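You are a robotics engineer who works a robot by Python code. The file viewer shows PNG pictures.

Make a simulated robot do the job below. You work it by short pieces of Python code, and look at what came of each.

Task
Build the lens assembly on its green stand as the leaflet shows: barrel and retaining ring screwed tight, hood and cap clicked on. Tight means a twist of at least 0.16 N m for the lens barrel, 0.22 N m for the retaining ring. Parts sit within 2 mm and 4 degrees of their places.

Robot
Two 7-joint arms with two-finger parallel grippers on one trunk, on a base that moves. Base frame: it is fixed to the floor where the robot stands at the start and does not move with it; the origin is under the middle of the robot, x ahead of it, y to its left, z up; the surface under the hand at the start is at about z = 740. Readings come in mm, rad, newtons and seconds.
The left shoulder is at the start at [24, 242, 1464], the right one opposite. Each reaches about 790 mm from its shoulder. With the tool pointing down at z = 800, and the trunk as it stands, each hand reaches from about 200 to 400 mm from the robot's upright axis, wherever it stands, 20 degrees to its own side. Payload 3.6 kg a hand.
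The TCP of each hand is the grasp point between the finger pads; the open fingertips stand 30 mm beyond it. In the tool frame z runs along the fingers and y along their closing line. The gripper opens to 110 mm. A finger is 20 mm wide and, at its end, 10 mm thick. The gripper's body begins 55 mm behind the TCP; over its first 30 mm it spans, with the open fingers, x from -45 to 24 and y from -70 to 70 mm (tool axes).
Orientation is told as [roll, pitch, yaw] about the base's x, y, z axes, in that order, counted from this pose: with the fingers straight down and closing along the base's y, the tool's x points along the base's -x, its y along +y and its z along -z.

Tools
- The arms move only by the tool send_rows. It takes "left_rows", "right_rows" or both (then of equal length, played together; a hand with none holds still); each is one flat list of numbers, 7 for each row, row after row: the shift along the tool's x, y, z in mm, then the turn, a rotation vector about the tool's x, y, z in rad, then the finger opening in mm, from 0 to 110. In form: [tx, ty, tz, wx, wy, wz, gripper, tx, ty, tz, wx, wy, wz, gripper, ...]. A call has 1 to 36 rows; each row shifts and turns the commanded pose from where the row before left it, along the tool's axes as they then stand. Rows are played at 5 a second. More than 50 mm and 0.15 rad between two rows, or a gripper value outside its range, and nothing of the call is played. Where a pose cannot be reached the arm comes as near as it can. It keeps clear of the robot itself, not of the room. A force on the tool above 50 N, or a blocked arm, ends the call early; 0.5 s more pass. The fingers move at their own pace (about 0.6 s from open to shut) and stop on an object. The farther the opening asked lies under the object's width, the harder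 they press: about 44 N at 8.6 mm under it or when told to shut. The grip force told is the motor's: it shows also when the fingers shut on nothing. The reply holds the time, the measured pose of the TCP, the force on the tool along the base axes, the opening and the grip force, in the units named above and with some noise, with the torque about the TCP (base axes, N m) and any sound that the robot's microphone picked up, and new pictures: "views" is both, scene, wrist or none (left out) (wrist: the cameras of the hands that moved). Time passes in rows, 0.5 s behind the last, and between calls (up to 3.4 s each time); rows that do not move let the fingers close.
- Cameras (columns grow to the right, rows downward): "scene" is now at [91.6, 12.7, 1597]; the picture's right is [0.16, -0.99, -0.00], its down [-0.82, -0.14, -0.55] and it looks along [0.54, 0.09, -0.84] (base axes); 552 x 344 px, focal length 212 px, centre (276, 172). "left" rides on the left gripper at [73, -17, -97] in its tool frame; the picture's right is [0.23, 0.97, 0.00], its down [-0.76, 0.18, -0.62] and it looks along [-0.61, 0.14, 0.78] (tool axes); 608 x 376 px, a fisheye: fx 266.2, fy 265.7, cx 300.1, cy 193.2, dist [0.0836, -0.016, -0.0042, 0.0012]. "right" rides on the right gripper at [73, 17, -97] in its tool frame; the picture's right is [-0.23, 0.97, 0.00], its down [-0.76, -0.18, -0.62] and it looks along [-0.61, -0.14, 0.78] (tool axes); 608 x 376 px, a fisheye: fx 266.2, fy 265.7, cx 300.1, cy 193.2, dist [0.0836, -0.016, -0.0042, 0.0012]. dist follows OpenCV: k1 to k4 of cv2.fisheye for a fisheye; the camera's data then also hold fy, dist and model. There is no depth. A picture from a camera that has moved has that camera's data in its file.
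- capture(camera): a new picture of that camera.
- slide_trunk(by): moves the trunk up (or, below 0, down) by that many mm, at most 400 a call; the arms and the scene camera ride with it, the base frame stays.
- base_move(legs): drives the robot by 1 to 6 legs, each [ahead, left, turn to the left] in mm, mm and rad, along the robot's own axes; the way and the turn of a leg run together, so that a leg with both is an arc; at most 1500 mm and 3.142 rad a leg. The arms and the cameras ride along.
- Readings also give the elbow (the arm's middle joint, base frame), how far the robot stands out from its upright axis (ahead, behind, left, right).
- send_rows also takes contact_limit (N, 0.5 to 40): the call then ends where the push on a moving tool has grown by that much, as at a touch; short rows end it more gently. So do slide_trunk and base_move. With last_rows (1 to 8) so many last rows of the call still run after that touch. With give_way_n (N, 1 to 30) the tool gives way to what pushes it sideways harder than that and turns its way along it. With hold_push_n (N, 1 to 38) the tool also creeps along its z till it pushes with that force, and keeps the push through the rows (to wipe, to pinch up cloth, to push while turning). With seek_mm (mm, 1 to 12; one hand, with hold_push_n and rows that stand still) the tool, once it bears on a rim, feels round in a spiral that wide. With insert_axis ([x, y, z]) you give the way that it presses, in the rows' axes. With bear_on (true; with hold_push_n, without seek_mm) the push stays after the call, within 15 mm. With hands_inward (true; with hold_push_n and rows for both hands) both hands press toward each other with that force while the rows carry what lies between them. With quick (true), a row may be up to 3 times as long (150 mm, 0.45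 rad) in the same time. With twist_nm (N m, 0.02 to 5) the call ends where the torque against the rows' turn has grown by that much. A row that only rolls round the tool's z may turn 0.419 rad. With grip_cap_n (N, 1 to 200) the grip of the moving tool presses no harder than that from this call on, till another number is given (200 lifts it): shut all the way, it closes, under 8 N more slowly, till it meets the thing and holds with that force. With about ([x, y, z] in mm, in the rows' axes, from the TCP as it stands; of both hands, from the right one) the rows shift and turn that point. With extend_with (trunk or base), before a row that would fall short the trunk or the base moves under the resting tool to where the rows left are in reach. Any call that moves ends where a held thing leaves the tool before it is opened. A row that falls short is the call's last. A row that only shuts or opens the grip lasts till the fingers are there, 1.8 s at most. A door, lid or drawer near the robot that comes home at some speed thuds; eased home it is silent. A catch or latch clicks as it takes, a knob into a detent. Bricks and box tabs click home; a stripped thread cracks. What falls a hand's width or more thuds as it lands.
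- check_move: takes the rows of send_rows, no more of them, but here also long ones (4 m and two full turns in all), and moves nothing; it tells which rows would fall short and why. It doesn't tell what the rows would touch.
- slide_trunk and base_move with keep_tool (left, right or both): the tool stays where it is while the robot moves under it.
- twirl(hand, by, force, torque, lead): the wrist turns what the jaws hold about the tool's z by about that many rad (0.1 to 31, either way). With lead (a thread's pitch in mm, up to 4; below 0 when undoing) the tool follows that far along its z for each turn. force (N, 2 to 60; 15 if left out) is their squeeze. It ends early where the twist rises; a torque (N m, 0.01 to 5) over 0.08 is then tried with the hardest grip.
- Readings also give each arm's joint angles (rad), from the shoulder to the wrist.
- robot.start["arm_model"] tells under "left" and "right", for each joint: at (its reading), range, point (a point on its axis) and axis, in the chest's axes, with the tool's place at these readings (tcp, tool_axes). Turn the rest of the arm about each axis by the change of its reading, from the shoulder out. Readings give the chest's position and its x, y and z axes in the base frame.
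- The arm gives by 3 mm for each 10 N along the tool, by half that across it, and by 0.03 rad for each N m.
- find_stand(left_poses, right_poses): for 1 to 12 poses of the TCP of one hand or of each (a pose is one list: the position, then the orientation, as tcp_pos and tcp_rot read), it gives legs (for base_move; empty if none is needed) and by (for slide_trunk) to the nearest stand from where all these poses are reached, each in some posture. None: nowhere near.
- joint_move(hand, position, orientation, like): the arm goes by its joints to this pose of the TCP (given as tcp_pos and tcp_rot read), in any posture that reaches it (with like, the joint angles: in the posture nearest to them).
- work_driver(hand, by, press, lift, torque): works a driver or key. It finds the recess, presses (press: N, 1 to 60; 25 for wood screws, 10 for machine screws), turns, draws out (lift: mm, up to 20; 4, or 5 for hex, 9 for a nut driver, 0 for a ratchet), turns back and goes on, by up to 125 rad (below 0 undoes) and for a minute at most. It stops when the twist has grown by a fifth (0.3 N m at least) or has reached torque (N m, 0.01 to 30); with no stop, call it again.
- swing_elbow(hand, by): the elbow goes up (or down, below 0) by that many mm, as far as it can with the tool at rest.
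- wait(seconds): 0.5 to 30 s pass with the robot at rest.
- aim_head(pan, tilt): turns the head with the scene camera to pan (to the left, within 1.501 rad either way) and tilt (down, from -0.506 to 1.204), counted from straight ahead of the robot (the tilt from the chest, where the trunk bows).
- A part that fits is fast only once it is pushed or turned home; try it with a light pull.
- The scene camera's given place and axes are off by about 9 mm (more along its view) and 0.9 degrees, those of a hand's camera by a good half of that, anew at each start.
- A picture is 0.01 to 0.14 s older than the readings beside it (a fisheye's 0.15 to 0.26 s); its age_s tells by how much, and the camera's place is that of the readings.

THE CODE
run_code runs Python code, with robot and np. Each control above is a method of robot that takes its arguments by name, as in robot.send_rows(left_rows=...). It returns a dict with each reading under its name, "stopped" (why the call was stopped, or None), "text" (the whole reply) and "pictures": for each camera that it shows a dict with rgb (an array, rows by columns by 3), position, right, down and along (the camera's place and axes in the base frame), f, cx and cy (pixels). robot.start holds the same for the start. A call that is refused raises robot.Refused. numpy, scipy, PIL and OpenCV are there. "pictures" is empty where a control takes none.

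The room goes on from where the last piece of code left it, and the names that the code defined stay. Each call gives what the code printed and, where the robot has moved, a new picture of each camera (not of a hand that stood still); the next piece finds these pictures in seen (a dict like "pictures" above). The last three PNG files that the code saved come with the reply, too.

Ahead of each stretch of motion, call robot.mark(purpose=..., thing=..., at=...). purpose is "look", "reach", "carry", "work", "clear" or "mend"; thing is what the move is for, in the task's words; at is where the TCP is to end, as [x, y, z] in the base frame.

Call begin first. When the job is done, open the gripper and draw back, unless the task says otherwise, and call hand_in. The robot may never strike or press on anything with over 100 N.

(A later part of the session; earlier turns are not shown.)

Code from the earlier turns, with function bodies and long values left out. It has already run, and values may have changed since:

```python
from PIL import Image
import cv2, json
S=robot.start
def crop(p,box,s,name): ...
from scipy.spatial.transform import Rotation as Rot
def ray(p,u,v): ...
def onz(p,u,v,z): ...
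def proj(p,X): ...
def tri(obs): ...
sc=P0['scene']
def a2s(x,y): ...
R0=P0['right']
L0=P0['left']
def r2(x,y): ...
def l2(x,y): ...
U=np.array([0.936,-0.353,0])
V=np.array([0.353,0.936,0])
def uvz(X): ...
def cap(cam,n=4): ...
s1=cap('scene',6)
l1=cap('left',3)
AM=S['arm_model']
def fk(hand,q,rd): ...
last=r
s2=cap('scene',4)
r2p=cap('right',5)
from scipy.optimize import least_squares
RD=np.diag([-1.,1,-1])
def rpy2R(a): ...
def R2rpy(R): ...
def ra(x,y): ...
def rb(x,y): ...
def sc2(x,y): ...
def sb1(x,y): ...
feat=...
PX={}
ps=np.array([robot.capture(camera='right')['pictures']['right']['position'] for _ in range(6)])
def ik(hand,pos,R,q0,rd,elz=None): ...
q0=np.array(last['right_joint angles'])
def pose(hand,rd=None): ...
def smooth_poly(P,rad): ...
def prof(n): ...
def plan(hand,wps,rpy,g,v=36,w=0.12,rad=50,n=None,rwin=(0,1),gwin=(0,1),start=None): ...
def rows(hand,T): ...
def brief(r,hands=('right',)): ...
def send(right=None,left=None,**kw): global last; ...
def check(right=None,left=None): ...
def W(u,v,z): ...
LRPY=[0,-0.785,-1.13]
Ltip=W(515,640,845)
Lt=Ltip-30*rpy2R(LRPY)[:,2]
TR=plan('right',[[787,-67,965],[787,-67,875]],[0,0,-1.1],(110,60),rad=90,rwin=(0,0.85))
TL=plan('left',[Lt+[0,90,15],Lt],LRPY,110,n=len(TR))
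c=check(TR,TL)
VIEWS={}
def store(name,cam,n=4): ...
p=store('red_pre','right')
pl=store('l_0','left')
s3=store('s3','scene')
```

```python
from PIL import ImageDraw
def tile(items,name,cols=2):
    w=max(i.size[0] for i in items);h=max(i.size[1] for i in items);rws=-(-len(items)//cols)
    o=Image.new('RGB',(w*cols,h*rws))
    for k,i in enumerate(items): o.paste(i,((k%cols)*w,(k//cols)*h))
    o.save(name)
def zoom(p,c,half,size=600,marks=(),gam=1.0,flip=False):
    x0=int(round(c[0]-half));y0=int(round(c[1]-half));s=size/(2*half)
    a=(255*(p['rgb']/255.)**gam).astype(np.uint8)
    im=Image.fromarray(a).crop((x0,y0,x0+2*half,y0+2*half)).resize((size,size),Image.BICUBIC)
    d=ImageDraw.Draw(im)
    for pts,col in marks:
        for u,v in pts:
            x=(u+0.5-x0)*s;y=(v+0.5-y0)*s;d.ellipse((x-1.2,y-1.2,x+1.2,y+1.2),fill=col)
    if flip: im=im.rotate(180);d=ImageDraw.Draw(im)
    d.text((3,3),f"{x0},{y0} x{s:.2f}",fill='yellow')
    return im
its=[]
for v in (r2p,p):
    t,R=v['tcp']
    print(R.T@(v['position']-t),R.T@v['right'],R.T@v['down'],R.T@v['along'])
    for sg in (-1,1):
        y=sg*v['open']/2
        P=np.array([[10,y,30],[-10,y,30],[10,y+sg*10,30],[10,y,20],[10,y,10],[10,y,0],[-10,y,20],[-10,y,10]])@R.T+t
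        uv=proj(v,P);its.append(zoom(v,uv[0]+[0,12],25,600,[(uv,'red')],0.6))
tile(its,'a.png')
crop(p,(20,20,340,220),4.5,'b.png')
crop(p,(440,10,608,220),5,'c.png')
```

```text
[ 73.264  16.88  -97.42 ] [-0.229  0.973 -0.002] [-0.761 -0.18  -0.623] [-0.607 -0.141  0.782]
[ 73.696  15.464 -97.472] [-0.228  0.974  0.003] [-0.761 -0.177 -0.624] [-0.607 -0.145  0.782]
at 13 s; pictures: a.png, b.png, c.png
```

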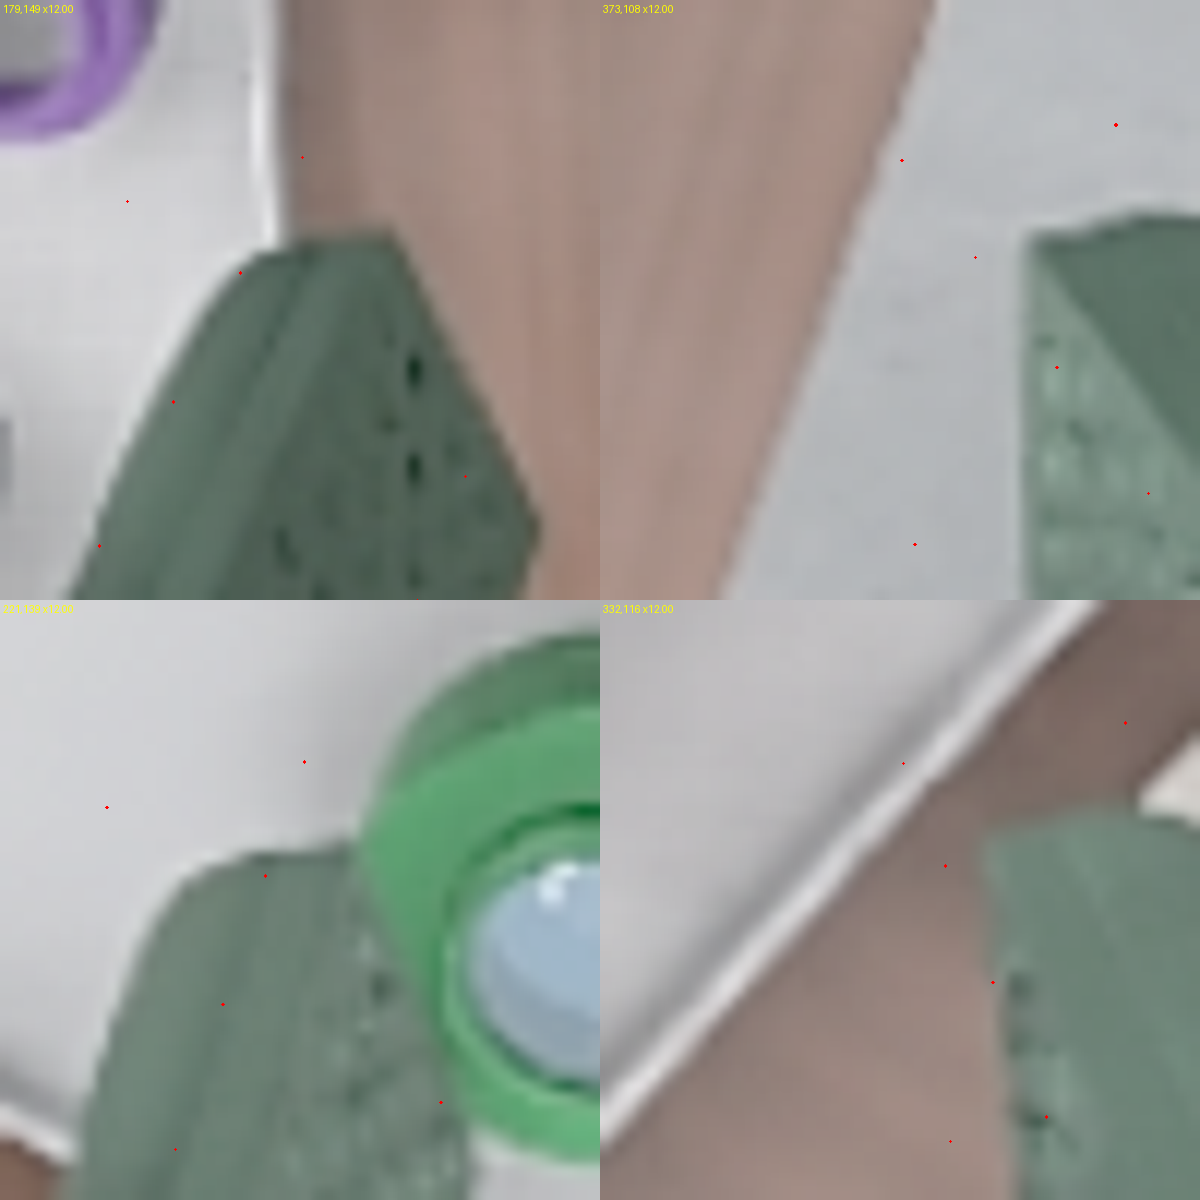

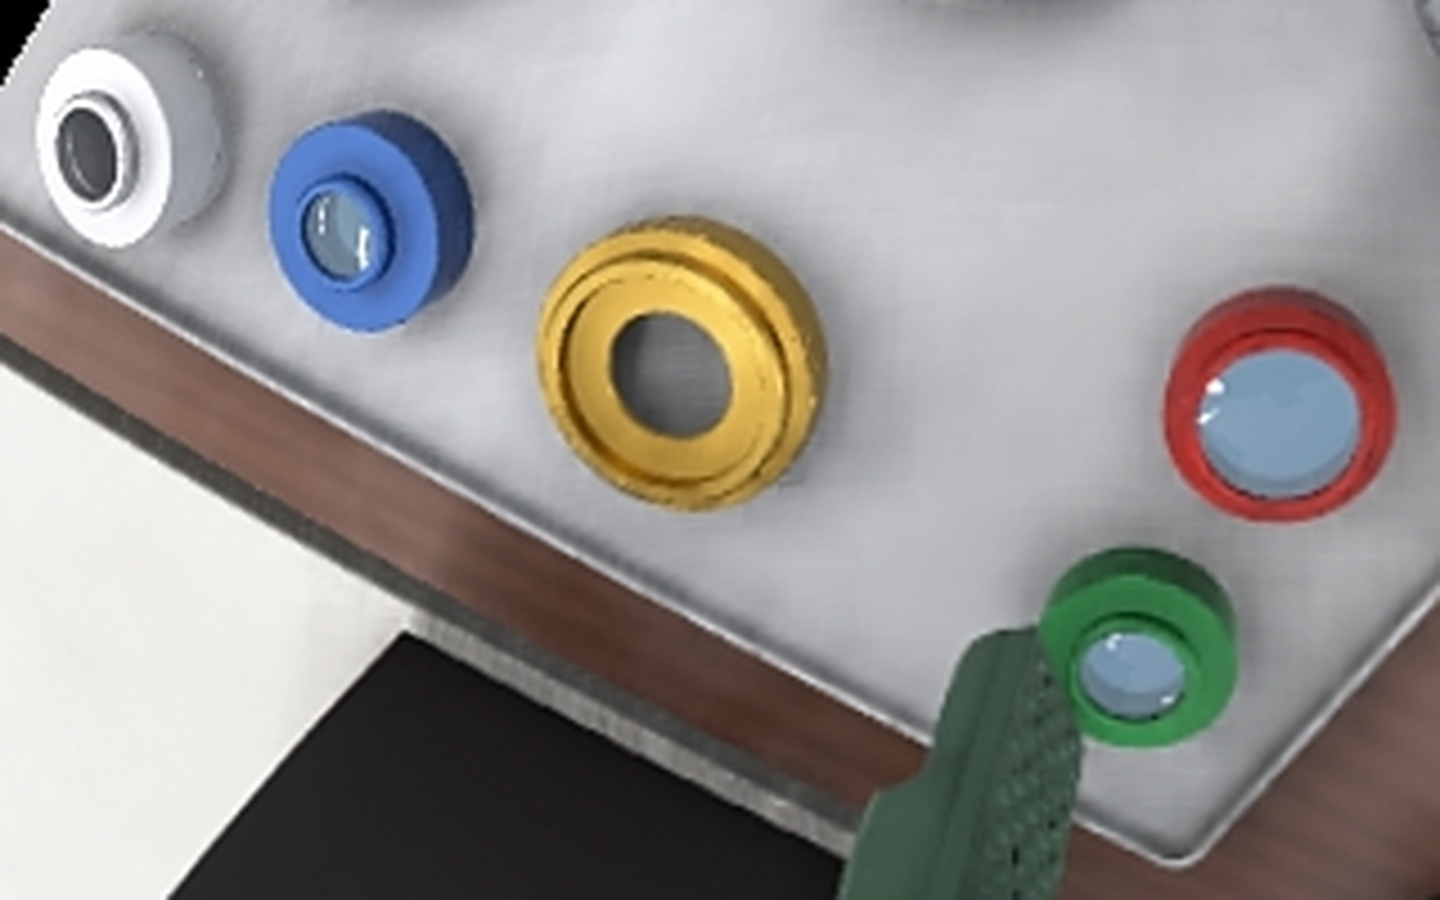

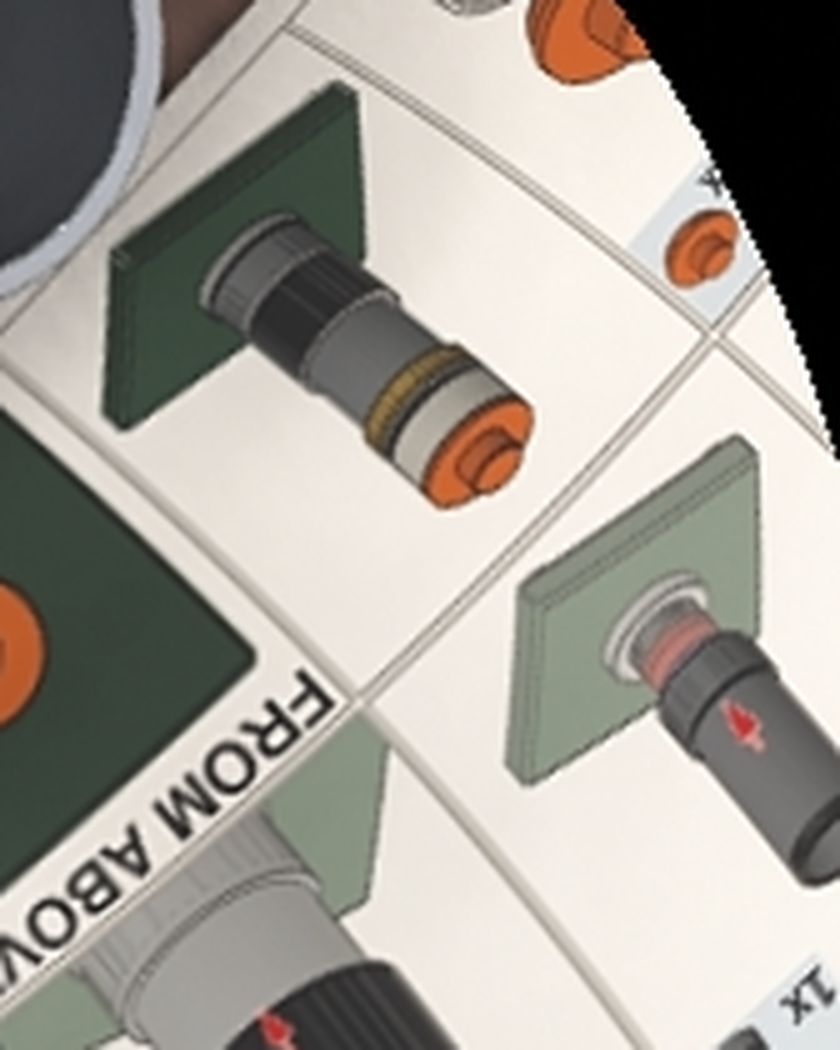

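```python
def ortho(M):
    u,_,vt=np.linalg.svd(M);return u@vt
def camR(p): return ortho(np.stack([p['right'],p['down'],p['along']],1))
MNT={'right':(np.array([73.0,17.1,-97.4]),ortho(np.array([[-0.228,0.974,0],[-0.761,-0.178,-0.623],[-0.607,-0.142,0.782]]).T)),
     'left':(np.array([73.0,-17.1,-97.4]),ortho(np.array([[0.228,0.974,0],[-0.761,0.178,-0.623],[-0.607,0.142,0.782]]).T))}
def tcp_of(p):
    m,M=MNT[p['cam']];R=camR(p)@M.T;return np.asarray(p['position'])-R@m,R
CAL={'right':np.zeros(6),'left':np.zeros(6),'scene':np.zeros(6)}
def cor(p,c=None):
    c=CAL[p['cam']] if c is None else c
    Rc=camR(p);q={k:p[k] for k in p if k!='raw'};q['position']=np.asarray(p['position'])+Rc@c[:3]
    Rn=Rc@Rot.from_rotvec(c[3:6]).as_matrix();q['right'],q['down'],q['along']=Rn.T;return q
def toolcam(cam,c=None):
    m,M=MNT[cam];q={k:R0[k] for k in ('f','fy','cx','cy','dist')};q.update(cam=cam,position=m,right=M[:,0],down=M[:,1],along=M[:,2]);return cor(q,c)
for v in (sc,s1,s2): v['cam']='scene'
L0['cam']='left';l1['cam']='left'
def pb(x,y): return (20+x/4.5-0.5,20+y/4.5-0.5)
def f24(x,y): return (x/2.4-0.5,y/2.4-0.5)
F={k:list(v) for k,v in feat.items()}
p=VIEWS['red_pre']
F['white'].append((p,*pb(88,153)));F['blue'].append((p,*pb(339,233)));F['gold'].append((p,*pb(671,374)));F['red'].append((p,*pb(1279,422)));F['green'].append((p,*pb(1133,675)));F['t_fr'].append((p,*pb(1180,862)))
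F['mount'].append((pl,*f24(681,334)));F['c_nl'].append((pl,*f24(741,186)));F['c_nr'].append((pl,*f24(486,256)));F['c_fl'].append((pl,*f24(880,336)))
F['mount'].append((L0,*l2(813,806)));F['white'].append((L0,*l2(186,272)));F['blue'].append((L0,*l2(175,395)));F['gold'].append((L0,*l2(160,512)));F['yellow'].append((L0,*l2(541,606)));F['c_nr'].append((L0,*l2(772,628)));F['c_nl'].append((L0,*l2(1000,750)));F['c_fr'].append((L0,*l2(642,800)))
def z12(x0,y0,x,y): return (x0+x/12-0.5,y0+y/12-0.5)
FING=[((10,-55,30),z12(179,149,391,228)),((-10,-55,30),z12(179,149,543,525)),((10,55,30),z12(373,108,428,234)),((10,30.7,30),z12(332,116,381,238)),((10,-30.7,30),z12(221,139,355,235))]
keys=list(F)
def res(x,wf):
    C={'right':x[0:6],'left':x[6:12],'scene':x[12:18]};out=[];cache={}
    for i,k in enumerate(keys):
        X=x[20+3*i:23+3*i]
        for v,u,w in F[k]:
            if id(v) not in cache: cache[id(v)]=cor(v,C[v['cam']])
            out+=list((proj(cache[id(v)],X)[0]-[u,w])/0.35)
    tc=toolcam('right',C['right'])
    for P,uv in FING:
        P=np.array(P,float)
        if abs(P[1])<40: P[1]+=np.sign(P[1])*x[18]
        P[1]+=np.sign(P[1])*x[19]
        out+=list((proj(tc,P)[0]-uv)*wf)
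    out+=list(x[:20]/np.r_[[4]*3,[0.008]*3,[4]*3,[0.008]*3,[7]*3,[0.012]*3,1,1])
    return np.array(out)
for wf in (1e-3,1.5):
    s=least_squares(res,np.r_[np.zeros(20),np.concatenate([PX[k] for k in keys])],args=(wf,),loss='soft_l1',x_scale='jac')
    sd=np.sqrt(np.diag(np.linalg.inv(s.jac.T@s.jac)))
    print(s.x[:20],'\n',sd[:20],np.std(s.fun),'\n fing',s.fun[-30:-20]/wf,toolcam('right',s.x[:6])['position'])
    for i,k in enumerate(keys): print('  ',k,np.round(s.x[20+3*i:23+3*i],1),end='')
    print()
CAL={'right':s.x[0:6],'left':s.x[6:12],'scene':s.x[12:18]}
for i,k in enumerate(keys): PX[k]=s.x[20+3*i:23+3*i]
for v in (R0,r2p,p): t,R=tcp_of(v);print(t,R2rpy(R),v['tcp'][0],R2rpy(v['tcp'][1]))
```

```text
[-3.58  -4.053 -3.295 -0.009 -0.005 -0.001 -6.918 -1.709 -8.081  0.006  0.01   0.017  0.379 -1.064 -3.301  0.003  0.005  0.013  0.     0.   ] 
 [0.988 1.627 1.801 0.003 0.002 0.001 2.072 2.715 1.382 0.003 0.004 0.003 1.827 2.571 1.653 0.003 0.003 0.002 1.    1.   ] 0.713356061671906 
 fing [ 1.259 -1.447  1.643 -0.389 -4.612  0.48  -3.486 -0.138  0.55  -0.768] [ 78.902  14.805 -97.45 ]
   white [526.3 -47.7 768.4]   blue [590.4 -65.1 761. ]   gold [663.4 -88.7 755.7]   green [ 766.6 -136.3  759.7]   red [782.9 -72.7 761.8]   black [525.7  40.3 757.8]   orange [596.8 118.4 764.6]   yellow [679.5 120.2 760.6]   purple [748.2  87.5 758. ]   sleeve [712.4  19.9 777.2]   hood [597.5  12.5 766.7]   barrel [812.2  18.6 847.4]   mount [768.7 275.  780.1]   c_nr [673.1 234.  757.1]   c_nl [728.9 371.6 755.6]   c_fl [864.7 316.7 757.4]   c_fr [807.5 180.6 759.1]   t_nl [554.3 205.1 750.2]   t_fr [ 787.9 -196.4  750.3]
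[-4.45  -3.962 -2.606 -0.007 -0.004  0.    -7.69  -2.709 -7.742  0.007  0.011  0.018  1.347 -1.328 -2.973  0.002  0.004  0.014 -0.492  1.518] 
 [0.321 0.357 1.296 0.002 0.001 0.001 1.701 2.097 1.214 0.003 0.003 0.002 1.57  2.112 1.206 0.003 0.002 0.001 0.404 0.536] 0.7371827161080365 
 fing [-0.223 -0.482  0.272  0.615 -0.273  0.257 -0.018 -0.231 -0.099 -0.017] [ 78.612  13.843 -96.968]
   white [525.8 -47.9 767.7]   blue [589.8 -65.3 760.1]   gold [662.7 -88.9 754.7]   green [ 766.  -136.8  758.3]   red [782.3 -73.1 760.4]   black [525.2  39.9 757. ]   orange [596.3 118.  763.8]   yellow [679.  119.8 759.6]   purple [747.7  87.1 756.8]   sleeve [712.   19.5 776. ]   hood [597.   12.2 765.7]   barrel [811.9  18.2 846. ]   mount [768.2 274.6 779.1]   c_nr [672.6 233.6 756.2]   c_nl [728.3 371.2 754.8]   c_fl [864.1 316.4 756.5]   c_fr [807.  180.2 758. ]   t_nl [553.7 204.7 749.6]   t_fr [ 787.3 -196.8  748.8]
[ 389.734 -129.257 1022.659] [ 0.003  0.003 -0.001] [ 390.8 -128.6 1021.1] [0.    0.002 0.   ]
[ 676.045  314.771 1022.51 ] [0.004 0.002 0.007] [ 676.3  314.9 1022.5] [0.002 0.002 0.008]
[783.527 -68.243 874.905] [ 0.001  0.005 -1.102] [785.6 -68.  874.8] [ 0.004  0.005 -1.101]
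at 13 s; pictures: none, as the robot has not moved
```

```python
q=dict(seen['right']);q['cam']='right';print('seen',tcp_of(q)[0],R2rpy(tcp_of(q)[1]),q['position'])
print('stored',tcp_of(p)[0],R2rpy(tcp_of(p)[1]),p['position'])
ims=[]
for i in range(5):
    q=dict(robot.capture(camera='right')['pictures']['right']);q['cam']='right';print(tcp_of(q)[0],R2rpy(tcp_of(q)[1]),q['position'],q['age_s']);ims.append(q['rgb'].astype(float))
print(np.std(ims[0]-ims[1]),np.std(ims[0]-p['rgb']),np.std(ims[0]-seen['right']['rgb']))
g=lambda a:cv2.cvtColor(a.astype(np.float32),cv2.COLOR_RGB2GRAY)[20:140,100:340]
print(cv2.phaseCorrelate(g(ims[0]),g(p['rgb'])))
t,R,_=fk('right',last['right_joint angles'],last);print(t,R2rpy(ortho(R)))
```

```text
seen [783.527 -68.243 874.905] [ 0.001  0.005 -1.102] [765.9   4.1 972.7]
stored [783.527 -68.243 874.905] [ 0.001  0.005 -1.102] [765.9   4.1 972.7]
[783.527 -68.243 874.905] [ 0.001  0.005 -1.102] [765.9   4.1 972.7] 0.224
[783.527 -68.243 874.905] [ 0.001  0.005 -1.102] [765.9   4.1 972.7] 0.224
[783.527 -68.243 874.905] [ 0.001  0.005 -1.102] [765.9   4.1 972.7] 0.224
[783.527 -68.243 874.905] [ 0.001  0.005 -1.102] [765.9   4.1 972.7] 0.224
[783.527 -68.243 874.905] [ 0.001  0.005 -1.102] [765.9   4.1 972.7] 0.224
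2.221213113971976 2.5769534435780685 5.171293962496608
((0.011355668172754463, -0.012077044206122878), 0.9982606814967261)
[784.045 -67.549 876.777] [ 0.004  0.004 -1.101]
at 13 s; pictures: none, as the robot has not moved
```

```python
for i in range(4):
    last=robot.wait(seconds=0.5)
    q=dict(robot.capture(camera='right')['pictures']['right']);q['cam']='right'
    t,R,_=fk('right',last['right_joint angles'],last)
    print(last['clock'],last['right_tcp_pos'],last['right_tcp_rot'],'cam',tcp_of(q)[0],R2rpy(tcp_of(q)[1]),'fk',t,R2rpy(ortho(R)),last['chest position'],last['right_opening'],cv2.phaseCorrelate(g(q['rgb']),g(p['rgb']))[0])
```

```text
13.4 [785.2, -67.4, 874.4] [0.004, 0.004, -1.101] cam [785.731 -65.848 872.789] [ 0.004  0.005 -1.101] fk [784.15  -67.186 875.793] [ 0.004  0.003 -1.102] [335.0, 441.9, 1194.8] 61.4 (0.9332219571403186, -0.9582515398843654)
13.9 [785.2, -67.4, 874.5] [0.004, 0.004, -1.101] cam [785.841 -65.844 872.888] [ 0.004  0.005 -1.101] fk [784.082 -66.479 875.737] [ 0.004  0.004 -1.101] [335.0, 441.9, 1194.8] 61.4 (0.9730872697528383, -1.01562158377331)
14.4 [785.2, -67.4, 874.5] [0.004, 0.004, -1.101] cam [785.835 -65.844 872.888] [ 0.004  0.005 -1.101] fk [784.15  -67.186 875.793] [ 0.004  0.003 -1.102] [335.0, 441.9, 1194.8] 61.4 (0.9454082241523167, -0.994080605961507)
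14.9 [785.2, -67.4, 874.5] [0.004, 0.004, -1.101] cam [785.835 -65.844 872.888] [ 0.004  0.005 -1.101] fk [784.15  -67.186 875.793] [ 0.004  0.003 -1.102] [335.0, 441.9, 1194.8] 61.4 (0.9566175792353562, -1.006413825923481)
at 15 s; pictures: scene
```

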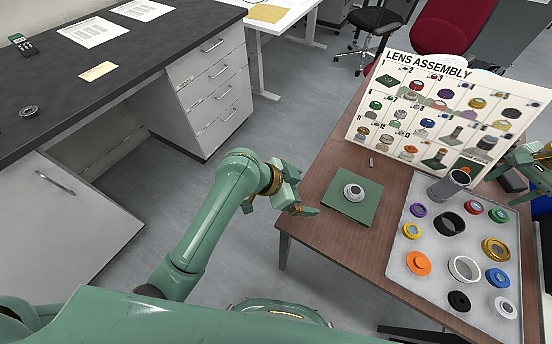

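```python
from scipy.ndimage import map_coordinates
def from_tcp(p):
    m,M=MNT[p['cam']];t,R=p['tcp']
    if 'pos_given' not in p: p['pos_given']=np.array(p['position']);p['R_given']=camR(p)
    p['position']=t+R@m;p['right'],p['down'],p['along']=(R@M).T;return p
def store(name,cam,n=4):
    p=cap(cam,n);p['cam']=cam;p.pop('raw');p['name']=name
    if cam!='scene': p['tcp']=pose(cam);p['open']=last[cam+'_opening'];from_tcp(p)
    VIEWS[name]=p;return p
p=store('red_pre','right');pl=store('l_0','left')
for n in ('r0','r2'): from_tcp(VIEWS[n]);VIEWS[n]['name']=n
def cpts(c,r,z,th): return np.stack([c[0]+r*np.cos(th),c[1]+r*np.sin(th),np.full(len(th),z)],1)
def arcs(v,c,r,kind,n=72):
    o=np.asarray(v['position']);a0=np.arctan2(o[1]-c[1],o[0]-c[0]);D=np.hypot(o[1]-c[1],o[0]-c[0]);lim=np.arccos(min(r/D,1))
    d=np.linspace(-np.pi,np.pi,n,endpoint=False)
    if kind=='near': d=d[np.abs(d)<lim-0.08]
    elif kind=='far': d=d[np.abs(d)>lim+0.08]
    elif kind!='all': d=d[(np.abs(d)>=np.radians(kind[0]))&(np.abs(d)<=np.radians(kind[1]))]
    return a0+d
def edges(v,c,r,z,kind,win=2.0,thr=10,n=72,mask=None):
    th=arcs(v,c,r,kind,n);a=proj(v,cpts(c,r,z,th));b=proj(v,cpts(c,r,z,th+1e-3));t=b-a;t/=np.linalg.norm(t,axis=1)[:,None];nn=np.stack([t[:,1],-t[:,0]],1)
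    ss=np.arange(-win-1.5,win+1.51,0.125);P=a[:,None,:]+ss[None,:,None]*nn[:,None,:]
    im=v['rgb'].astype(float)
    pr=np.stack([map_coordinates(im[:,:,k],[P[:,:,1],P[:,:,0]],order=1,mode='nearest') for k in range(3)],-1)
    G=np.linalg.norm(pr[:,8:]-pr[:,:-8],axis=-1);sg=ss[4:-4];out=[]
    for i in range(len(th)):
        if not(3<a[i,0]<im.shape[1]-4 and 3<a[i,1]<im.shape[0]-4): continue
        if mask is not None and mask[int(round(a[i,1])),int(round(a[i,0]))]: continue
        j=8+np.argmax(G[i,8:-8])
        if G[i,j]<thr or j in (8,len(sg)-9): continue
        w=np.clip(G[i,j-8:j+9]-0.5*G[i,j],0,None);s0=(w*sg[j-8:j+9]).sum()/w.sum()
        out.append(a[i]+s0*nn[i])
    return np.array(out).reshape(-1,2)
def rays_c(p,uv):
    x=(uv[:,0]-p['cx'])/p['f'];y=(uv[:,1]-p['cy'])/p.get('fy',p['f'])
    if 'dist' not in p: return np.stack([x,y,np.ones(len(x))],1)
    td=np.hypot(x,y);k=p['dist'];t=td.copy()
    for _ in range(8): t-=(t*(1+k[0]*t**2+k[1]*t**4+k[2]*t**6+k[3]*t**8)-td)/(1+3*k[0]*t**2+5*k[1]*t**4+7*k[2]*t**6+9*k[3]*t**8)
    s=np.sin(t)/np.maximum(td,1e-9);return np.stack([x*s,y*s,np.cos(t)],1)
def cres(v,dc,c,r,z):
    o=np.asarray(v['position']);d=dc@np.stack([v['right'],v['down'],v['along']]);t=(z-o[2])/d[:,2];X=o+d*t[:,None]
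    e=X[:,:2]-c[:2];rr=np.linalg.norm(e,axis=1);nh=e/rr[:,None]
    sl=(nh*d[:,:2]).sum(1)/d[:,2]
    return (rr-r)/np.sqrt(1+sl**2)*v['f']/np.abs(t)
ZT=744.
# circles: [radius key, height key, arc]
GEO={'red':dict(R=19.3,h=13,rl=13,hl=17),'green':dict(R=20.5,h=11,rl=10.5,hl=15),'blue':dict(R=21.5,h=12,rl=9,hl=16),'white':dict(R=21,h=20,rl=10,hl=24),'gold':dict(R=28,h=11,rl=12,hl=11),
 'yellow':dict(R=20,h=12,rl=11.5,hl=16),'purple':dict(R=19.5,h=9,rl=13,hl=13),'black':dict(R=20.3,h=9,rl=4,hl=13)}
CIR={k:[('R',None,'near'),('R','h','far'),('rl','hl','all')] for k in GEO}
CIR['purple']=[('R',None,'near'),('R','h',(95,125)),('rl','hl',(0,60))];CIR['black']=CIR['black'][:2];CIR['red'][1]=('R','h',(85,135))
XY={k:PX[k][:2].copy() for k in PX}
def green_mask(v):
    im=cv2.GaussianBlur(v['rgb'],(3,3),0).astype(float);r_,g_,b_=im.transpose(2,0,1)
    m=((g_>1.15*r_)&(g_>1.03*b_)&(g_<1.75*r_)&(g_<130)&(g_>25)).astype(np.uint8)
    m=cv2.morphologyEx(m,cv2.MORPH_OPEN,np.ones((5,5),np.uint8));return cv2.dilate(m,np.ones((7,7),np.uint8))>0
def show(pairs,name='a.png',cols=4,size=380,E=None):
    its=[]
    for vn,k in pairs:
        v=cor(VIEWS[vn]);G=GEO[k];mk=[]
        for rk,hk,kind in CIR[k]:
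            z=ZT+(G[hk] if hk else 0);mk.append((proj(v,cpts(XY[k],G[rk],z,arcs(v,XY[k],G[rk],kind,48))),'magenta' if k in('white','green','yellow','gold') else 'lime'))
        al=np.concatenate([m[0] for m in mk]);c=(al.max(0)+al.min(0))/2
        its.append(zoom(v,c,int((al.max(0)-al.min(0)).max()*0.62+2),size,mk,0.8))
    tile(its,name,cols)
PAIRS=[('red_pre',k) for k in ('red','green','blue','white','gold')]+[('r2',k) for k in ('red','green','blue','white','gold')]+[('r0',k) for k in ('red','green','blue','white','gold')]
show(PAIRS,cols=5,size=300)
```

```text
at 15 s; pictures: a.png
```

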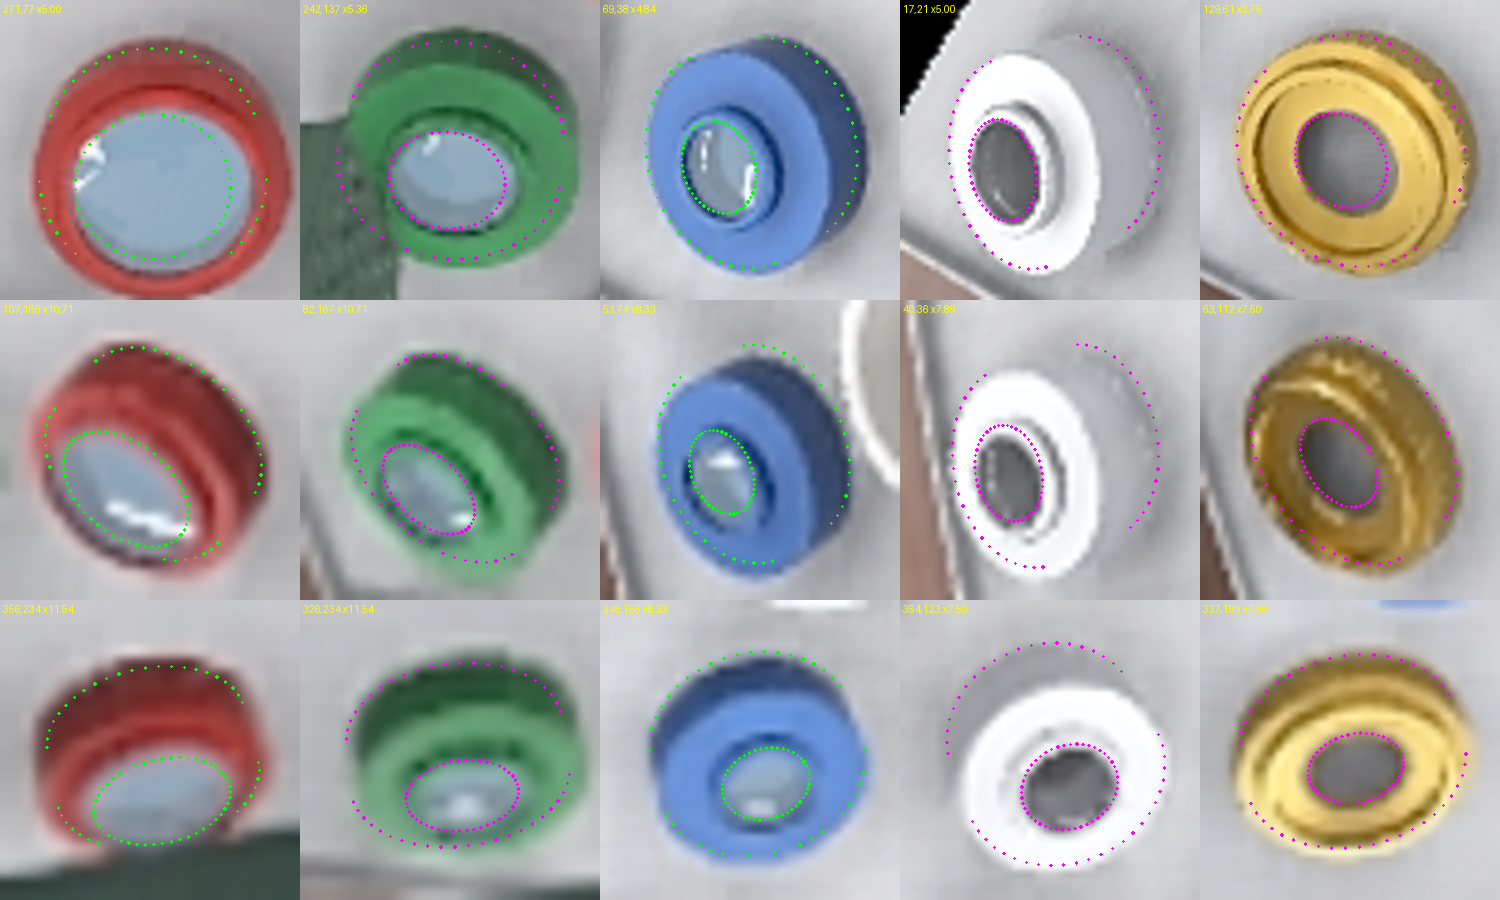

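```python
PAR={'ZT':744.,'fo':1.0};PRI={'fo':(0.5,1.0)}
for cam in ('right','left'):
    for i in range(6): PAR[f'{cam}{i}']=CAL[cam][i];PRI[f'{cam}{i}']=(0,4 if i<3 else 0.008)
GEO['red'].update(R=21,rl=14.3);GEO['green'].update(R=21,rl=11);GEO['yellow']['R']=21;GEO['purple']['R']=21;GEO['black']['R']=21;GEO['gold']['R']=29
def addpart(k,G=None,C=None):
    if G: GEO[k]=G
    if C: CIR[k]=C
    for a,b in GEO[k].items(): PAR[f'{k}.{a}']=float(b)
    if f'{k}.t.x' not in PAR: PAR[f'{k}.t.x'],PAR[f'{k}.t.y']=PX[k][:2]
for k in GEO: addpart(k)
def getview(vn,st,P):
    v=VIEWS[vn];cam=v['cam'];c=np.array([P[f'{cam}{i}'] for i in range(6)]);m,M=MNT[cam]
    if st.startswith('h'): t,R=np.zeros(3),RD
    else:
        t,R=v['tcp'];o=np.array([P.get(f'{vn}:{i}',0.) for i in range(6)]);t=t+o[:3];R=Rot.from_rotvec(o[3:]).as_matrix()@R
    q={k:v[k] for k in ('f','fy','cx','cy','dist','rgb')};q['position']=t+R@(m+M@c[:3]);q['right'],q['down'],q['along']=(R@M@Rot.from_rotvec(c[3:]).as_matrix()).T
    return q
def place(k,st,P): return np.array([P[f'{k}.{st}.x'],P[f'{k}.{st}.y']]),(P['ZT'] if st.startswith('t') else P[f'{k}.{st}.z'])
def circ(o): return o[3] if len(o)>3 else CIR[o[1]]
def extract(obs,win):
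    E=[]
    for o in obs:
        vn,k,st=o[:3];v=getview(vn,st,PAR);c,z0=place(k,st,PAR)
        if 'mask' not in VIEWS[vn]: VIEWS[vn]['mask']=finger_mask(VIEWS[vn])
        for rk,hk,kind in circ(o):
            e=edges(v,c,PAR[f'{k}.{rk}'],z0+(PAR[f'{k}.{hk}'] if hk else 0),kind,win,mask=VIEWS[vn]['mask'])
            if len(e): E.append((vn,k,st,rk,hk,e,rays_c(v,e)))
    return E
def finger_mask(v):
    tc=toolcam(v['cam'],np.array([PAR[f"{v['cam']}{i}"] for i in range(6)]));m=np.zeros(v['rgb'].shape[:2],np.uint8)
    for sg in (-1,1):
        y=sg*(v['open']/2+0.7)
        for z0,z1,th in ((30.3,15,10.5),(15,3,12),(3,-20,20),(-20,-55,21)):
            pts=[[x,yy,z] for x in (-10.3,10.3) for yy in (y,y+sg*th) for z in (z0,z1)]
            cv2.fillConvexPoly(m,cv2.convexHull(np.round(proj(tc,pts)).astype(np.int32)),1)
    cv2.fillPoly(m,[np.array([[100,376],[130,280],[320,262],[505,228],[600,376]] if v['cam']=='right' else [[60,376],[130,225],[300,254],[480,267],[540,376]],np.int32)],1)
    m|=(v['rgb'].max(2)<6).astype(np.uint8)&(np.hypot(*np.meshgrid(np.arange(608)-304,np.arange(376)-188))>290)
    return cv2.dilate(m,np.ones((5,5),np.uint8))>0
def fit(obs,free,wins=(3,1.5),fing=False,extra=None,vs=(0.35,0.001),quiet=False):
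    for n in free: PAR.setdefault(n,0.)
    for win in wins:
        E=extract(obs,win);x0=np.array([PAR[n] for n in free])
        def f(x,det=False):
            P=dict(PAR);P.update(zip(free,x));out=[];vc={}
            for vn,k,st,rk,hk,e,dc in E:
                key=(vn,st[0]=='h')
                if key not in vc: vc[key]=getview(vn,st,P)
                c,z0=place(k,st,P);rs=cres(vc[key],dc,c,P[f'{k}.{rk}'],z0+(P[f'{k}.{hk}'] if hk else 0))
                out.append(rs if det else np.sign(rs)*np.sqrt(np.log1p((rs/0.35)**2))*0.6)
            if det: return out
            for n,xx,xi in zip(free,x,x0):
                if n in PRI: out.append([(xx-PRI[n][0])/PRI[n][1]])
                elif ':' in n: out.append([xx/(vs[0] if int(n[-1])<3 else vs[1])])
                else: out.append([(xx-xi)/10])
            if fing:
                tc=toolcam('right',np.array([P[f'right{i}'] for i in range(6)]))
                for Q,uv in FING:
                    Q=np.array(Q,float);Q[1]+=np.sign(Q[1])*P['fo'];out.append((proj(tc,Q)[0]-uv)*np.array([2,0.7]))
            if extra: out.append(extra(P))
            return np.concatenate(out)
        s=least_squares(f,x0,x_scale='jac',max_nfev=25);PAR.update(zip(free,s.x))
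    sd=np.sqrt(np.diag(np.linalg.inv(s.jac.T@s.jac)));d=f(s.x,True)
    if not quiet: print('  '.join(f'{n}={PAR[n]:.{4 if e<0.01 else 2}f}({e:.{4 if e<0.01 else 2}f})' for n,e in zip(free,sd)));print('  n',sum(map(len,d)),'med res px',round(float(np.median(np.abs(np.concatenate(d)))),3))
    for cam in ('right','left'): CAL[cam]=np.array([PAR[f'{cam}{i}'] for i in range(6)])
def show(obs,name='a.png',cols=4,size=380,extra=()):
    its=[]
    for o in obs:
        vn,k,st=o[:3];v=getview(vn,st,PAR);c,z0=place(k,st,PAR);mk=[];al=[]
        for rk,hk,kind in circ(o):
            z=z0+(PAR[f'{k}.{hk}'] if hk else 0);r_=PAR[f'{k}.{rk}']
            mk.append((proj(v,cpts(c,r_,z,arcs(v,c,r_,kind,48))),'magenta' if k in('white','green','yellow','gold','hood','mount') else 'lime'));al.append(proj(v,cpts(c,r_,z,np.linspace(0,6.28,24))))
        al=np.concatenate(al);cc=(al.max(0)+al.min(0))/2
        its.append(zoom(v,cc,int((al.max(0)-al.min(0)).max()*0.62+2),size,mk,0.8))
    tile(its+list(extra),name,cols)
def vpar(*vns): return [f'{v}:{i}' for v in vns for i in range(6)]
def gpar(*ks): return [f'{k}.{a}' for k in ks for a in GEO[k]]
def xpar(st,*ks): return [f'{k}.{st}.{a}' for k in ks for a in 'xy']
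for i in (0,1): PRI[f'r0:{i}']=(0,3.)
PRI['r0:5']=(0,0.005)
CALR=[f'right{i}' for i in range(6)]+['fo']
K5=('red','green','blue','white','gold')
OBS=[(v,k,'t') for v,k in PAIRS]+[('r2',k,'t') for k in ('yellow','purple','black')]
import time;t0=time.time()
fit(OBS,CALR+['ZT']+gpar(*GEO)+xpar('t',*GEO)+vpar('r0','r2','red_pre'),wins=(3,2,1.5),fing=True)
print(time.time()-t0,toolcam('right')['position'])
show(OBS,cols=5,size=300)
```

```text
right0=-4.37(0.32)  right1=-4.47(0.47)  right2=-0.30(1.25)  right3=-0.0075(0.0015)  right4=-0.0046(0.0019)  right5=-0.0003(0.0021)  fo=0.61(0.39)  ZT=743.50(1.46)  red.R=21.82(0.16)  red.h=12.84(0.76)  red.rl=14.84(0.08)  red.hl=16.40(0.35)  green.R=21.97(0.20)  green.h=12.43(0.55)  green.rl=10.69(0.09)  green.hl=15.98(0.32)  blue.R=21.75(0.14)  blue.h=13.26(0.40)  blue.rl=10.87(0.10)  blue.hl=16.18(0.27)  white.R=21.88(0.17)  white.h=19.31(0.48)  white.rl=9.95(0.08)  white.hl=23.95(0.30)  gold.R=29.58(0.14)  gold.h=11.41(0.44)  gold.rl=13.37(0.08)  gold.hl=11.11(0.24)  yellow.R=21.81(0.50)  yellow.h=5.37(1.91)  yellow.rl=14.46(0.18)  yellow.hl=15.70(1.12)  purple.R=21.68(0.48)  purple.h=10.36(2.13)  purple.rl=14.12(1.72)  purple.hl=9.92(3.10)  black.R=21.74(0.40)  black.h=9.13(1.30)  black.rl=4.00(10.00)  black.hl=13.00(10.00)  red.t.x=784.19(0.47)  red.t.y=-74.15(0.85)  green.t.x=767.58(0.47)  green.t.y=-135.64(0.95)  blue.t.x=593.57(0.45)  blue.t.y=-65.93(0.63)  white.t.x=529.07(0.49)  white.t.y=-48.68(0.62)  gold.t.x=665.38(0.42)  gold.t.y=-89.62(0.70)  yellow.t.x=680.46(0.62)  yellow.t.y=119.80(0.77)  purple.t.x=749.53(0.69)  purple.t.y=86.27(0.84)  black.t.x=527.44(0.53)  black.t.y=39.85(0.81)  r0:0=1.18(1.30)  r0:1=0.15(0.95)  r0:2=0.27(0.34)  r0:3=0.0001(0.0010)  r0:4=-0.0011(0.0009)  r0:5=-0.0010(0.0016)  r2:0=0.00(0.34)  r2:1=-0.12(0.34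)  r2:2=0.03(0.33)  r2:3=-0.0004(0.0009)  r2:4=0.0006(0.0009)  r2:5=0.0004(0.0009)  red_pre:0=-0.02(0.34)  red_pre:1=0.11(0.34)  red_pre:2=-0.31(0.32)  red_pre:3=0.0004(0.0010)  red_pre:4=-0.0001(0.0009)  red_pre:5=-0.0005(0.0009)
  n 2140 med res px 0.14
6.110821962356567 [ 77.583  13.681 -94.854]
at 15 s; pictures: a.png
```

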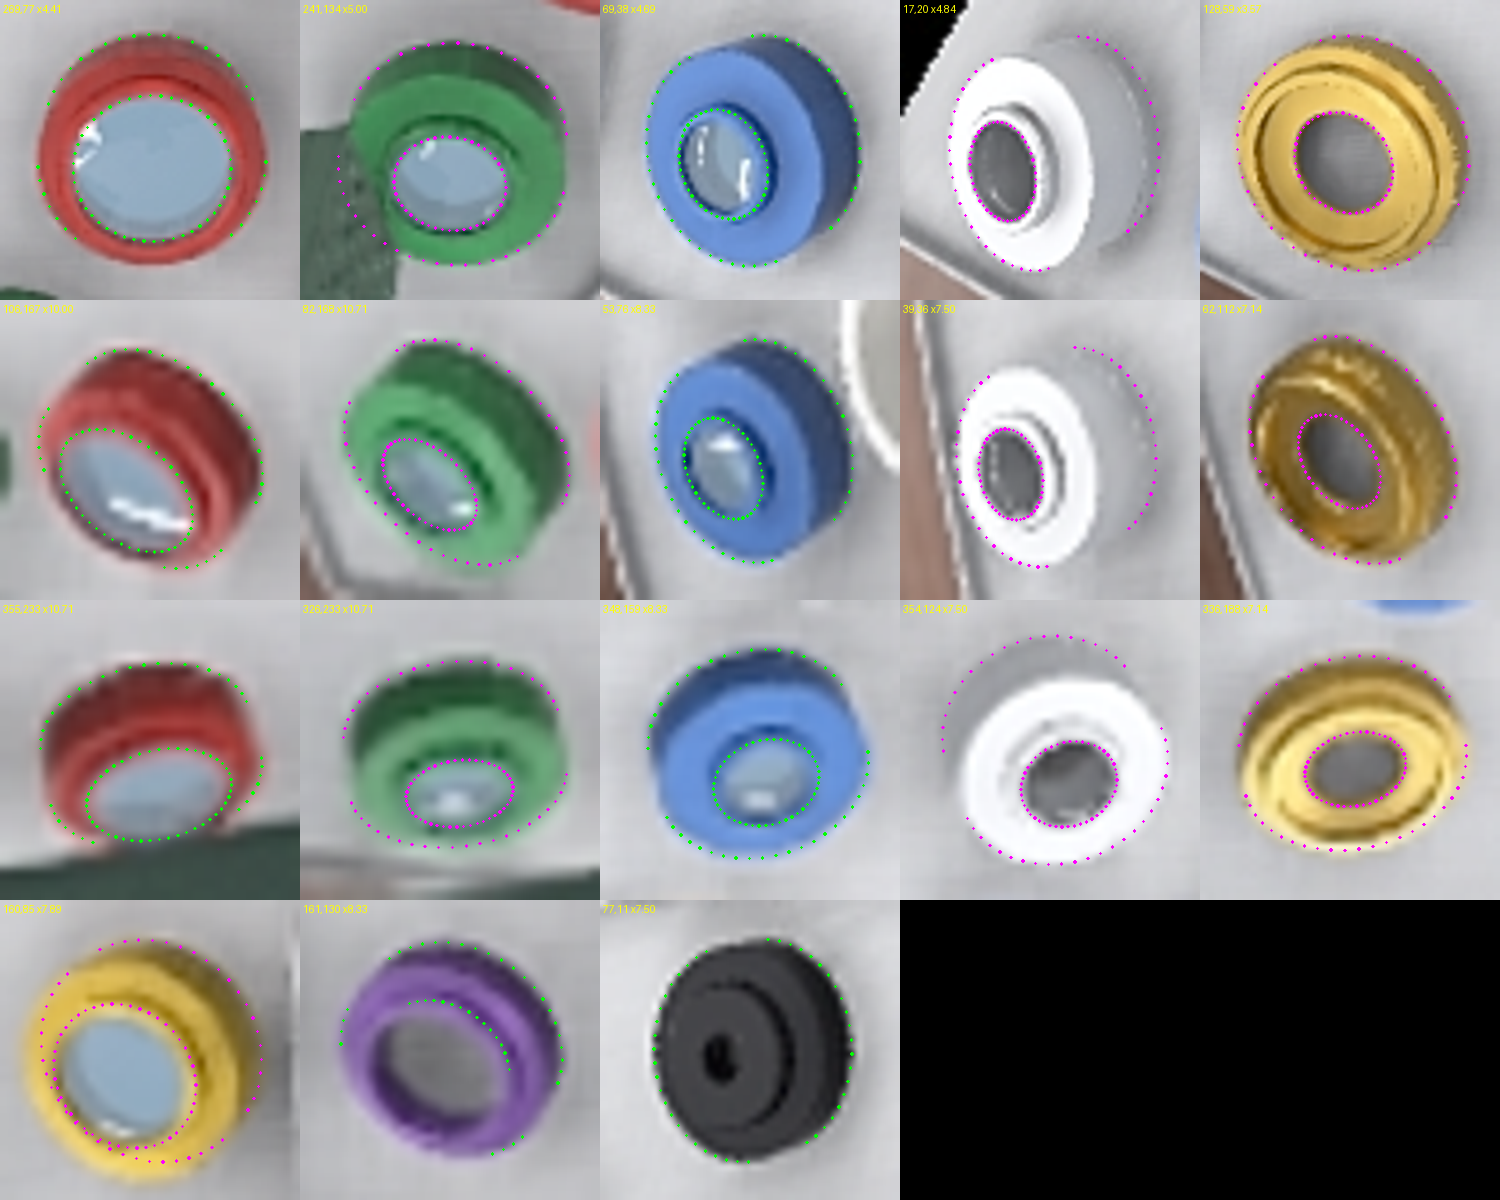

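```python
s3['cam']='scene'
vv=getview('red_pre','t',PAR)
for o in ([(vv,432,142),(cor(s3),464.5,170.5),(cor(s1),321.5,97.5)],[(vv,534,101),(cor(s3),443.2,149.5),(cor(s1),306.2,82.3)],[(vv,571,246),(cor(s3),340+862/6-.5,40+525/6-.5),(cor(s1),235+823/9-.5,548/9-.5)]):
    X,e=tri(o);print(X,uvz(X),e)
Rg=rpy2R([0,0,-1.1]);t=np.array([784.2,-74.2,777])
for c in ([-45,70,-55],[24,70,-55],[-45,70,-85]): print(uvz(t+Rg@c))
```

```text
[887.915 -58.925 782.755] [852. 258. 783.] [array([-2.7, -1. ]), array([-0.2, -0.6]), array([ 0.1, -0.2])]
[934.526   9.382 813.18 ] [871. 339. 813.] [array([-1.4, -0.9]), array([-0. , -0.1]), array([ 0.1, -0.2])]
[958.34  -52.573 894.77 ] [916. 289. 895.] [array([-2. ,  0.3]), array([-0.1,  0. ]), array([-0.2, -0.4])]
[841. 229. 832.]
[790. 275. 832.]
[841. 229. 862.]
at 15 s; pictures: none, as the robot has not moved
```

```python
def still(T,n=2,g=None): return T+[(T[-1][0],T[-1][1],T[-1][2] if g is None else g)]*n
tgt=[784.2,-74.2,777.5]
robot.mark(purpose="reach",thing="red lens element",at=tgt)
send(still(plan('right',[[784.2,-74.2,825],tgt],[0,0,-1.1],60,v=22),3))
store('red_g','right')
OBS=[o for o in OBS if o[1] not in('yellow','purple')]+[('red_g','red','t')]
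fit(OBS,CALR+['ZT']+gpar(*K5)+xpar('t',*K5,'black')+vpar('r0','r2','red_pre','red_g'),wins=(3,1.5),fing=True)
print(toolcam('right')['position'])
t,R=pose('right');print('in tool',R.T@(np.r_[place('red','t',PAR)[0],PAR['ZT']]-t))
show([('red_g','red','t')],cols=1,size=900)
```

```text
t 17.2 stopped: None ["right joints allow a turn about the tool's z of: [5.411, -0.524]"]
  right [784.7, -75.1, 779.5] [-0.002, -0.004, -1.101] F [0.0, -0.5, 0.4] M [0.0, -0.01, -0.03] open 61.4 0.1 
    q [1.372, 0.995, -1.838, 1.002, -1.749, 1.18, -2.365] el [539.5, -42.7, 1115.9] chest [335.9, 442.3, 1193.1]
right0=-4.19(0.30)  right1=-4.66(0.46)  right2=-0.54(1.23)  right3=-0.0089(0.0014)  right4=-0.0056(0.0018)  right5=-0.0011(0.0020)  fo=0.67(0.38)  ZT=744.85(1.33)  red.R=21.69(0.13)  red.h=13.57(0.50)  red.rl=14.75(0.07)  red.hl=16.78(0.28)  green.R=21.79(0.18)  green.h=12.80(0.52)  green.rl=10.64(0.09)  green.hl=16.12(0.31)  blue.R=21.73(0.14)  blue.h=13.12(0.39)  blue.rl=10.90(0.10)  blue.hl=15.93(0.27)  white.R=21.84(0.17)  white.h=19.17(0.46)  white.rl=9.94(0.08)  white.hl=23.78(0.29)  gold.R=29.49(0.13)  gold.h=11.47(0.43)  gold.rl=13.34(0.08)  gold.hl=11.10(0.24)  red.t.x=783.87(0.35)  red.t.y=-73.70(0.78)  green.t.x=767.35(0.35)  green.t.y=-135.05(0.86)  blue.t.x=593.74(0.38)  blue.t.y=-65.71(0.58)  white.t.x=529.38(0.42)  white.t.y=-48.51(0.58)  gold.t.x=665.48(0.34)  gold.t.y=-89.29(0.64)  black.t.x=527.78(0.47)  black.t.y=40.09(0.58)  r0:0=2.02(1.21)  r0:1=0.73(0.89)  r0:2=0.31(0.33)  r0:3=0.0001(0.0010)  r0:4=-0.0011(0.0009)  r0:5=-0.0004(0.0016)  r2:0=0.02(0.34)  r2:1=-0.18(0.34)  r2:2=0.01(0.33)  r2:3=-0.0003(0.0009)  r2:4=0.0008(0.0009)  r2:5=0.0006(0.0009)  red_pre:0=-0.08(0.26)  red_pre:1=0.14(0.27)  red_pre:2=0.02(0.28)  red_pre:3=0.0004(0.0010)  red_pre:4=0.0001(0.0009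)  red_pre:5=-0.0007(0.0009)  red_g:0=0.04(0.26)  red_g:1=0.03(0.28)  red_g:2=-0.33(0.30)  red_g:3=-0.0002(0.0010)  red_g:4=-0.0001(0.0010)  red_g:5=-0.0000(0.0010)
  n 2065 med res px 0.14
[ 77.831  13.929 -94.911]
in tool [ 1.759 -0.04  34.644]
at 17 s; pictures: scene, right, a.png
```

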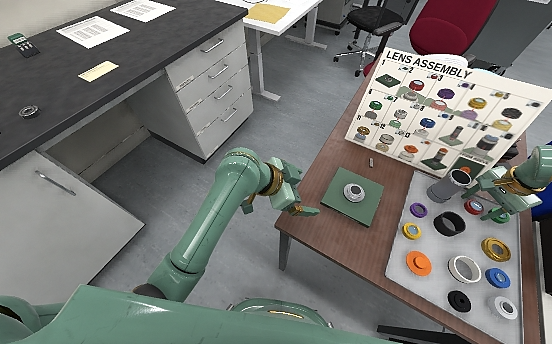

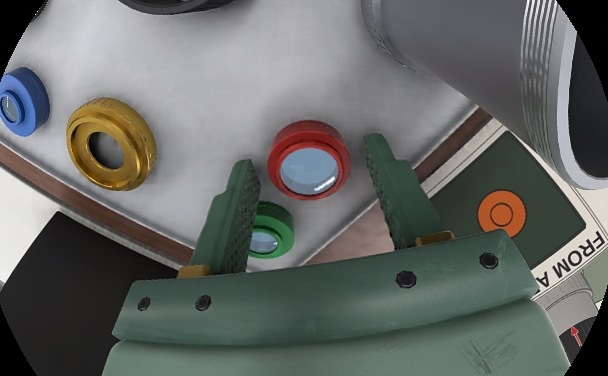

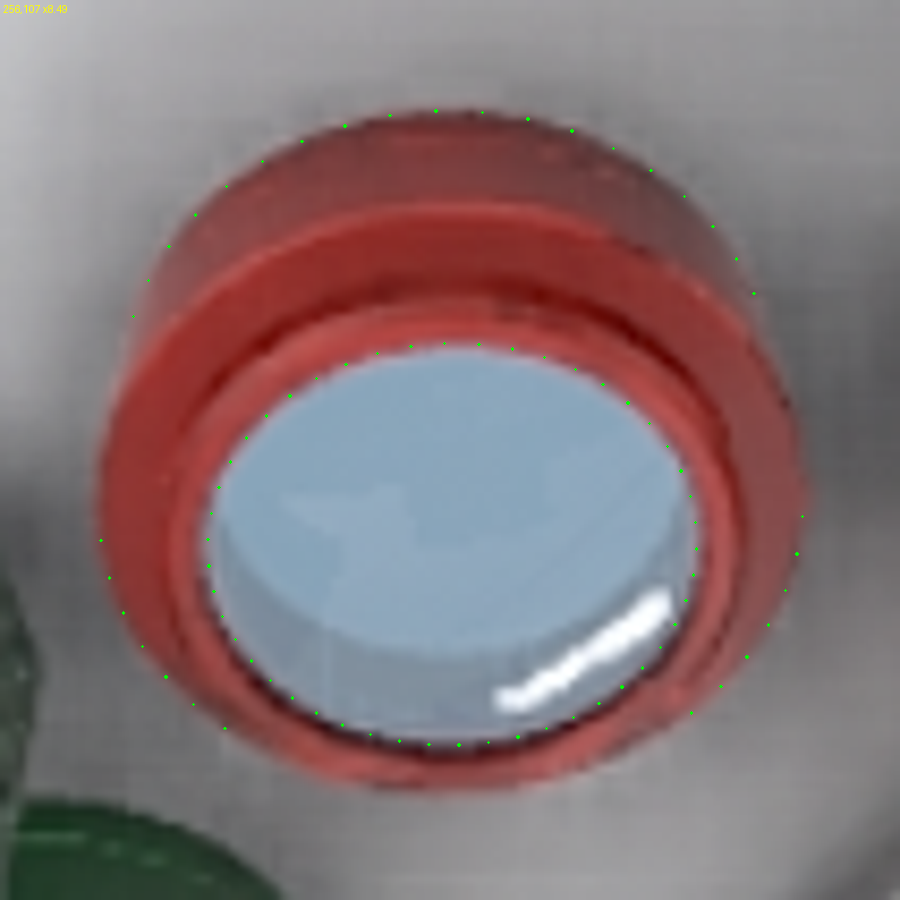

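```python
t,R=pose('right')
T=[(t+R@[1.2,0,1.5],R,52),(t+R@[1.2,0,1.5],R,0)]
send(still(T,1),grip_cap_n=25)
store('red_h0','right')
def inhand(k,vn,st='h',freez=False,init=None,C=None,wins=(3,1.5)):
    if init is not None: PAR[f'{k}.{st}.x'],PAR[f'{k}.{st}.y'],PAR[f'{k}.{st}.z']=init
    o=(vn,k,st)+((C,) if C else ())
    fit([o],xpar(st,k)+([f'{k}.{st}.z'] if freez else []),wins=wins);return o
t,R=pose('right');e=RD@R.T@(np.r_[place('red','t',PAR)[0],PAR['ZT']]-t);print(e)
o=inhand('red','red_h0',init=e)
addpart('mount',dict(Rf=30,hf=0,rd=15.5,hd=19),[('Rf','hf','all'),('rd','hd','all')])
PAR['mount.s.x'],PAR['mount.s.y'],PAR['mount.s.z']=770,274,760
om=[('r2','mount','s')]
fit(om,xpar('s','mount')+['mount.Rf','mount.rd','mount.hd'])
show([o]+om,cols=3,size=500,extra=[zoom(pl,(285,130),35,500,flip=True)])
```

```text
t 19.4 stopped: None ["right joints allow a turn about the tool's z of: [5.411, -0.524]"]
  right [785.2, -73.2, 775.9] [-0.004, 0.0, -1.102] F [0.5, 0.0, 0.6] M [0.0, 0.0, -0.01] open 42.9 25.7 
    q [1.368, 0.991, -1.836, 0.998, -1.747, 1.18, -2.365] el [542.2, -45.4, 1118.6] chest [336.0, 442.3, 1193.1]
[ -0.151  -1.292 -31.056]
red.h.x=-1.37(0.06)  red.h.y=0.16(0.06)
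  n 106 med res px 0.324
mount.s.x=772.12(0.17)  mount.s.y=273.12(0.12)  mount.Rf=31.34(0.12)  mount.rd=14.91(0.12)  mount.hd=15.02(0.46)
  n 144 med res px 0.088
at 19 s; pictures: scene, right, a.png
```

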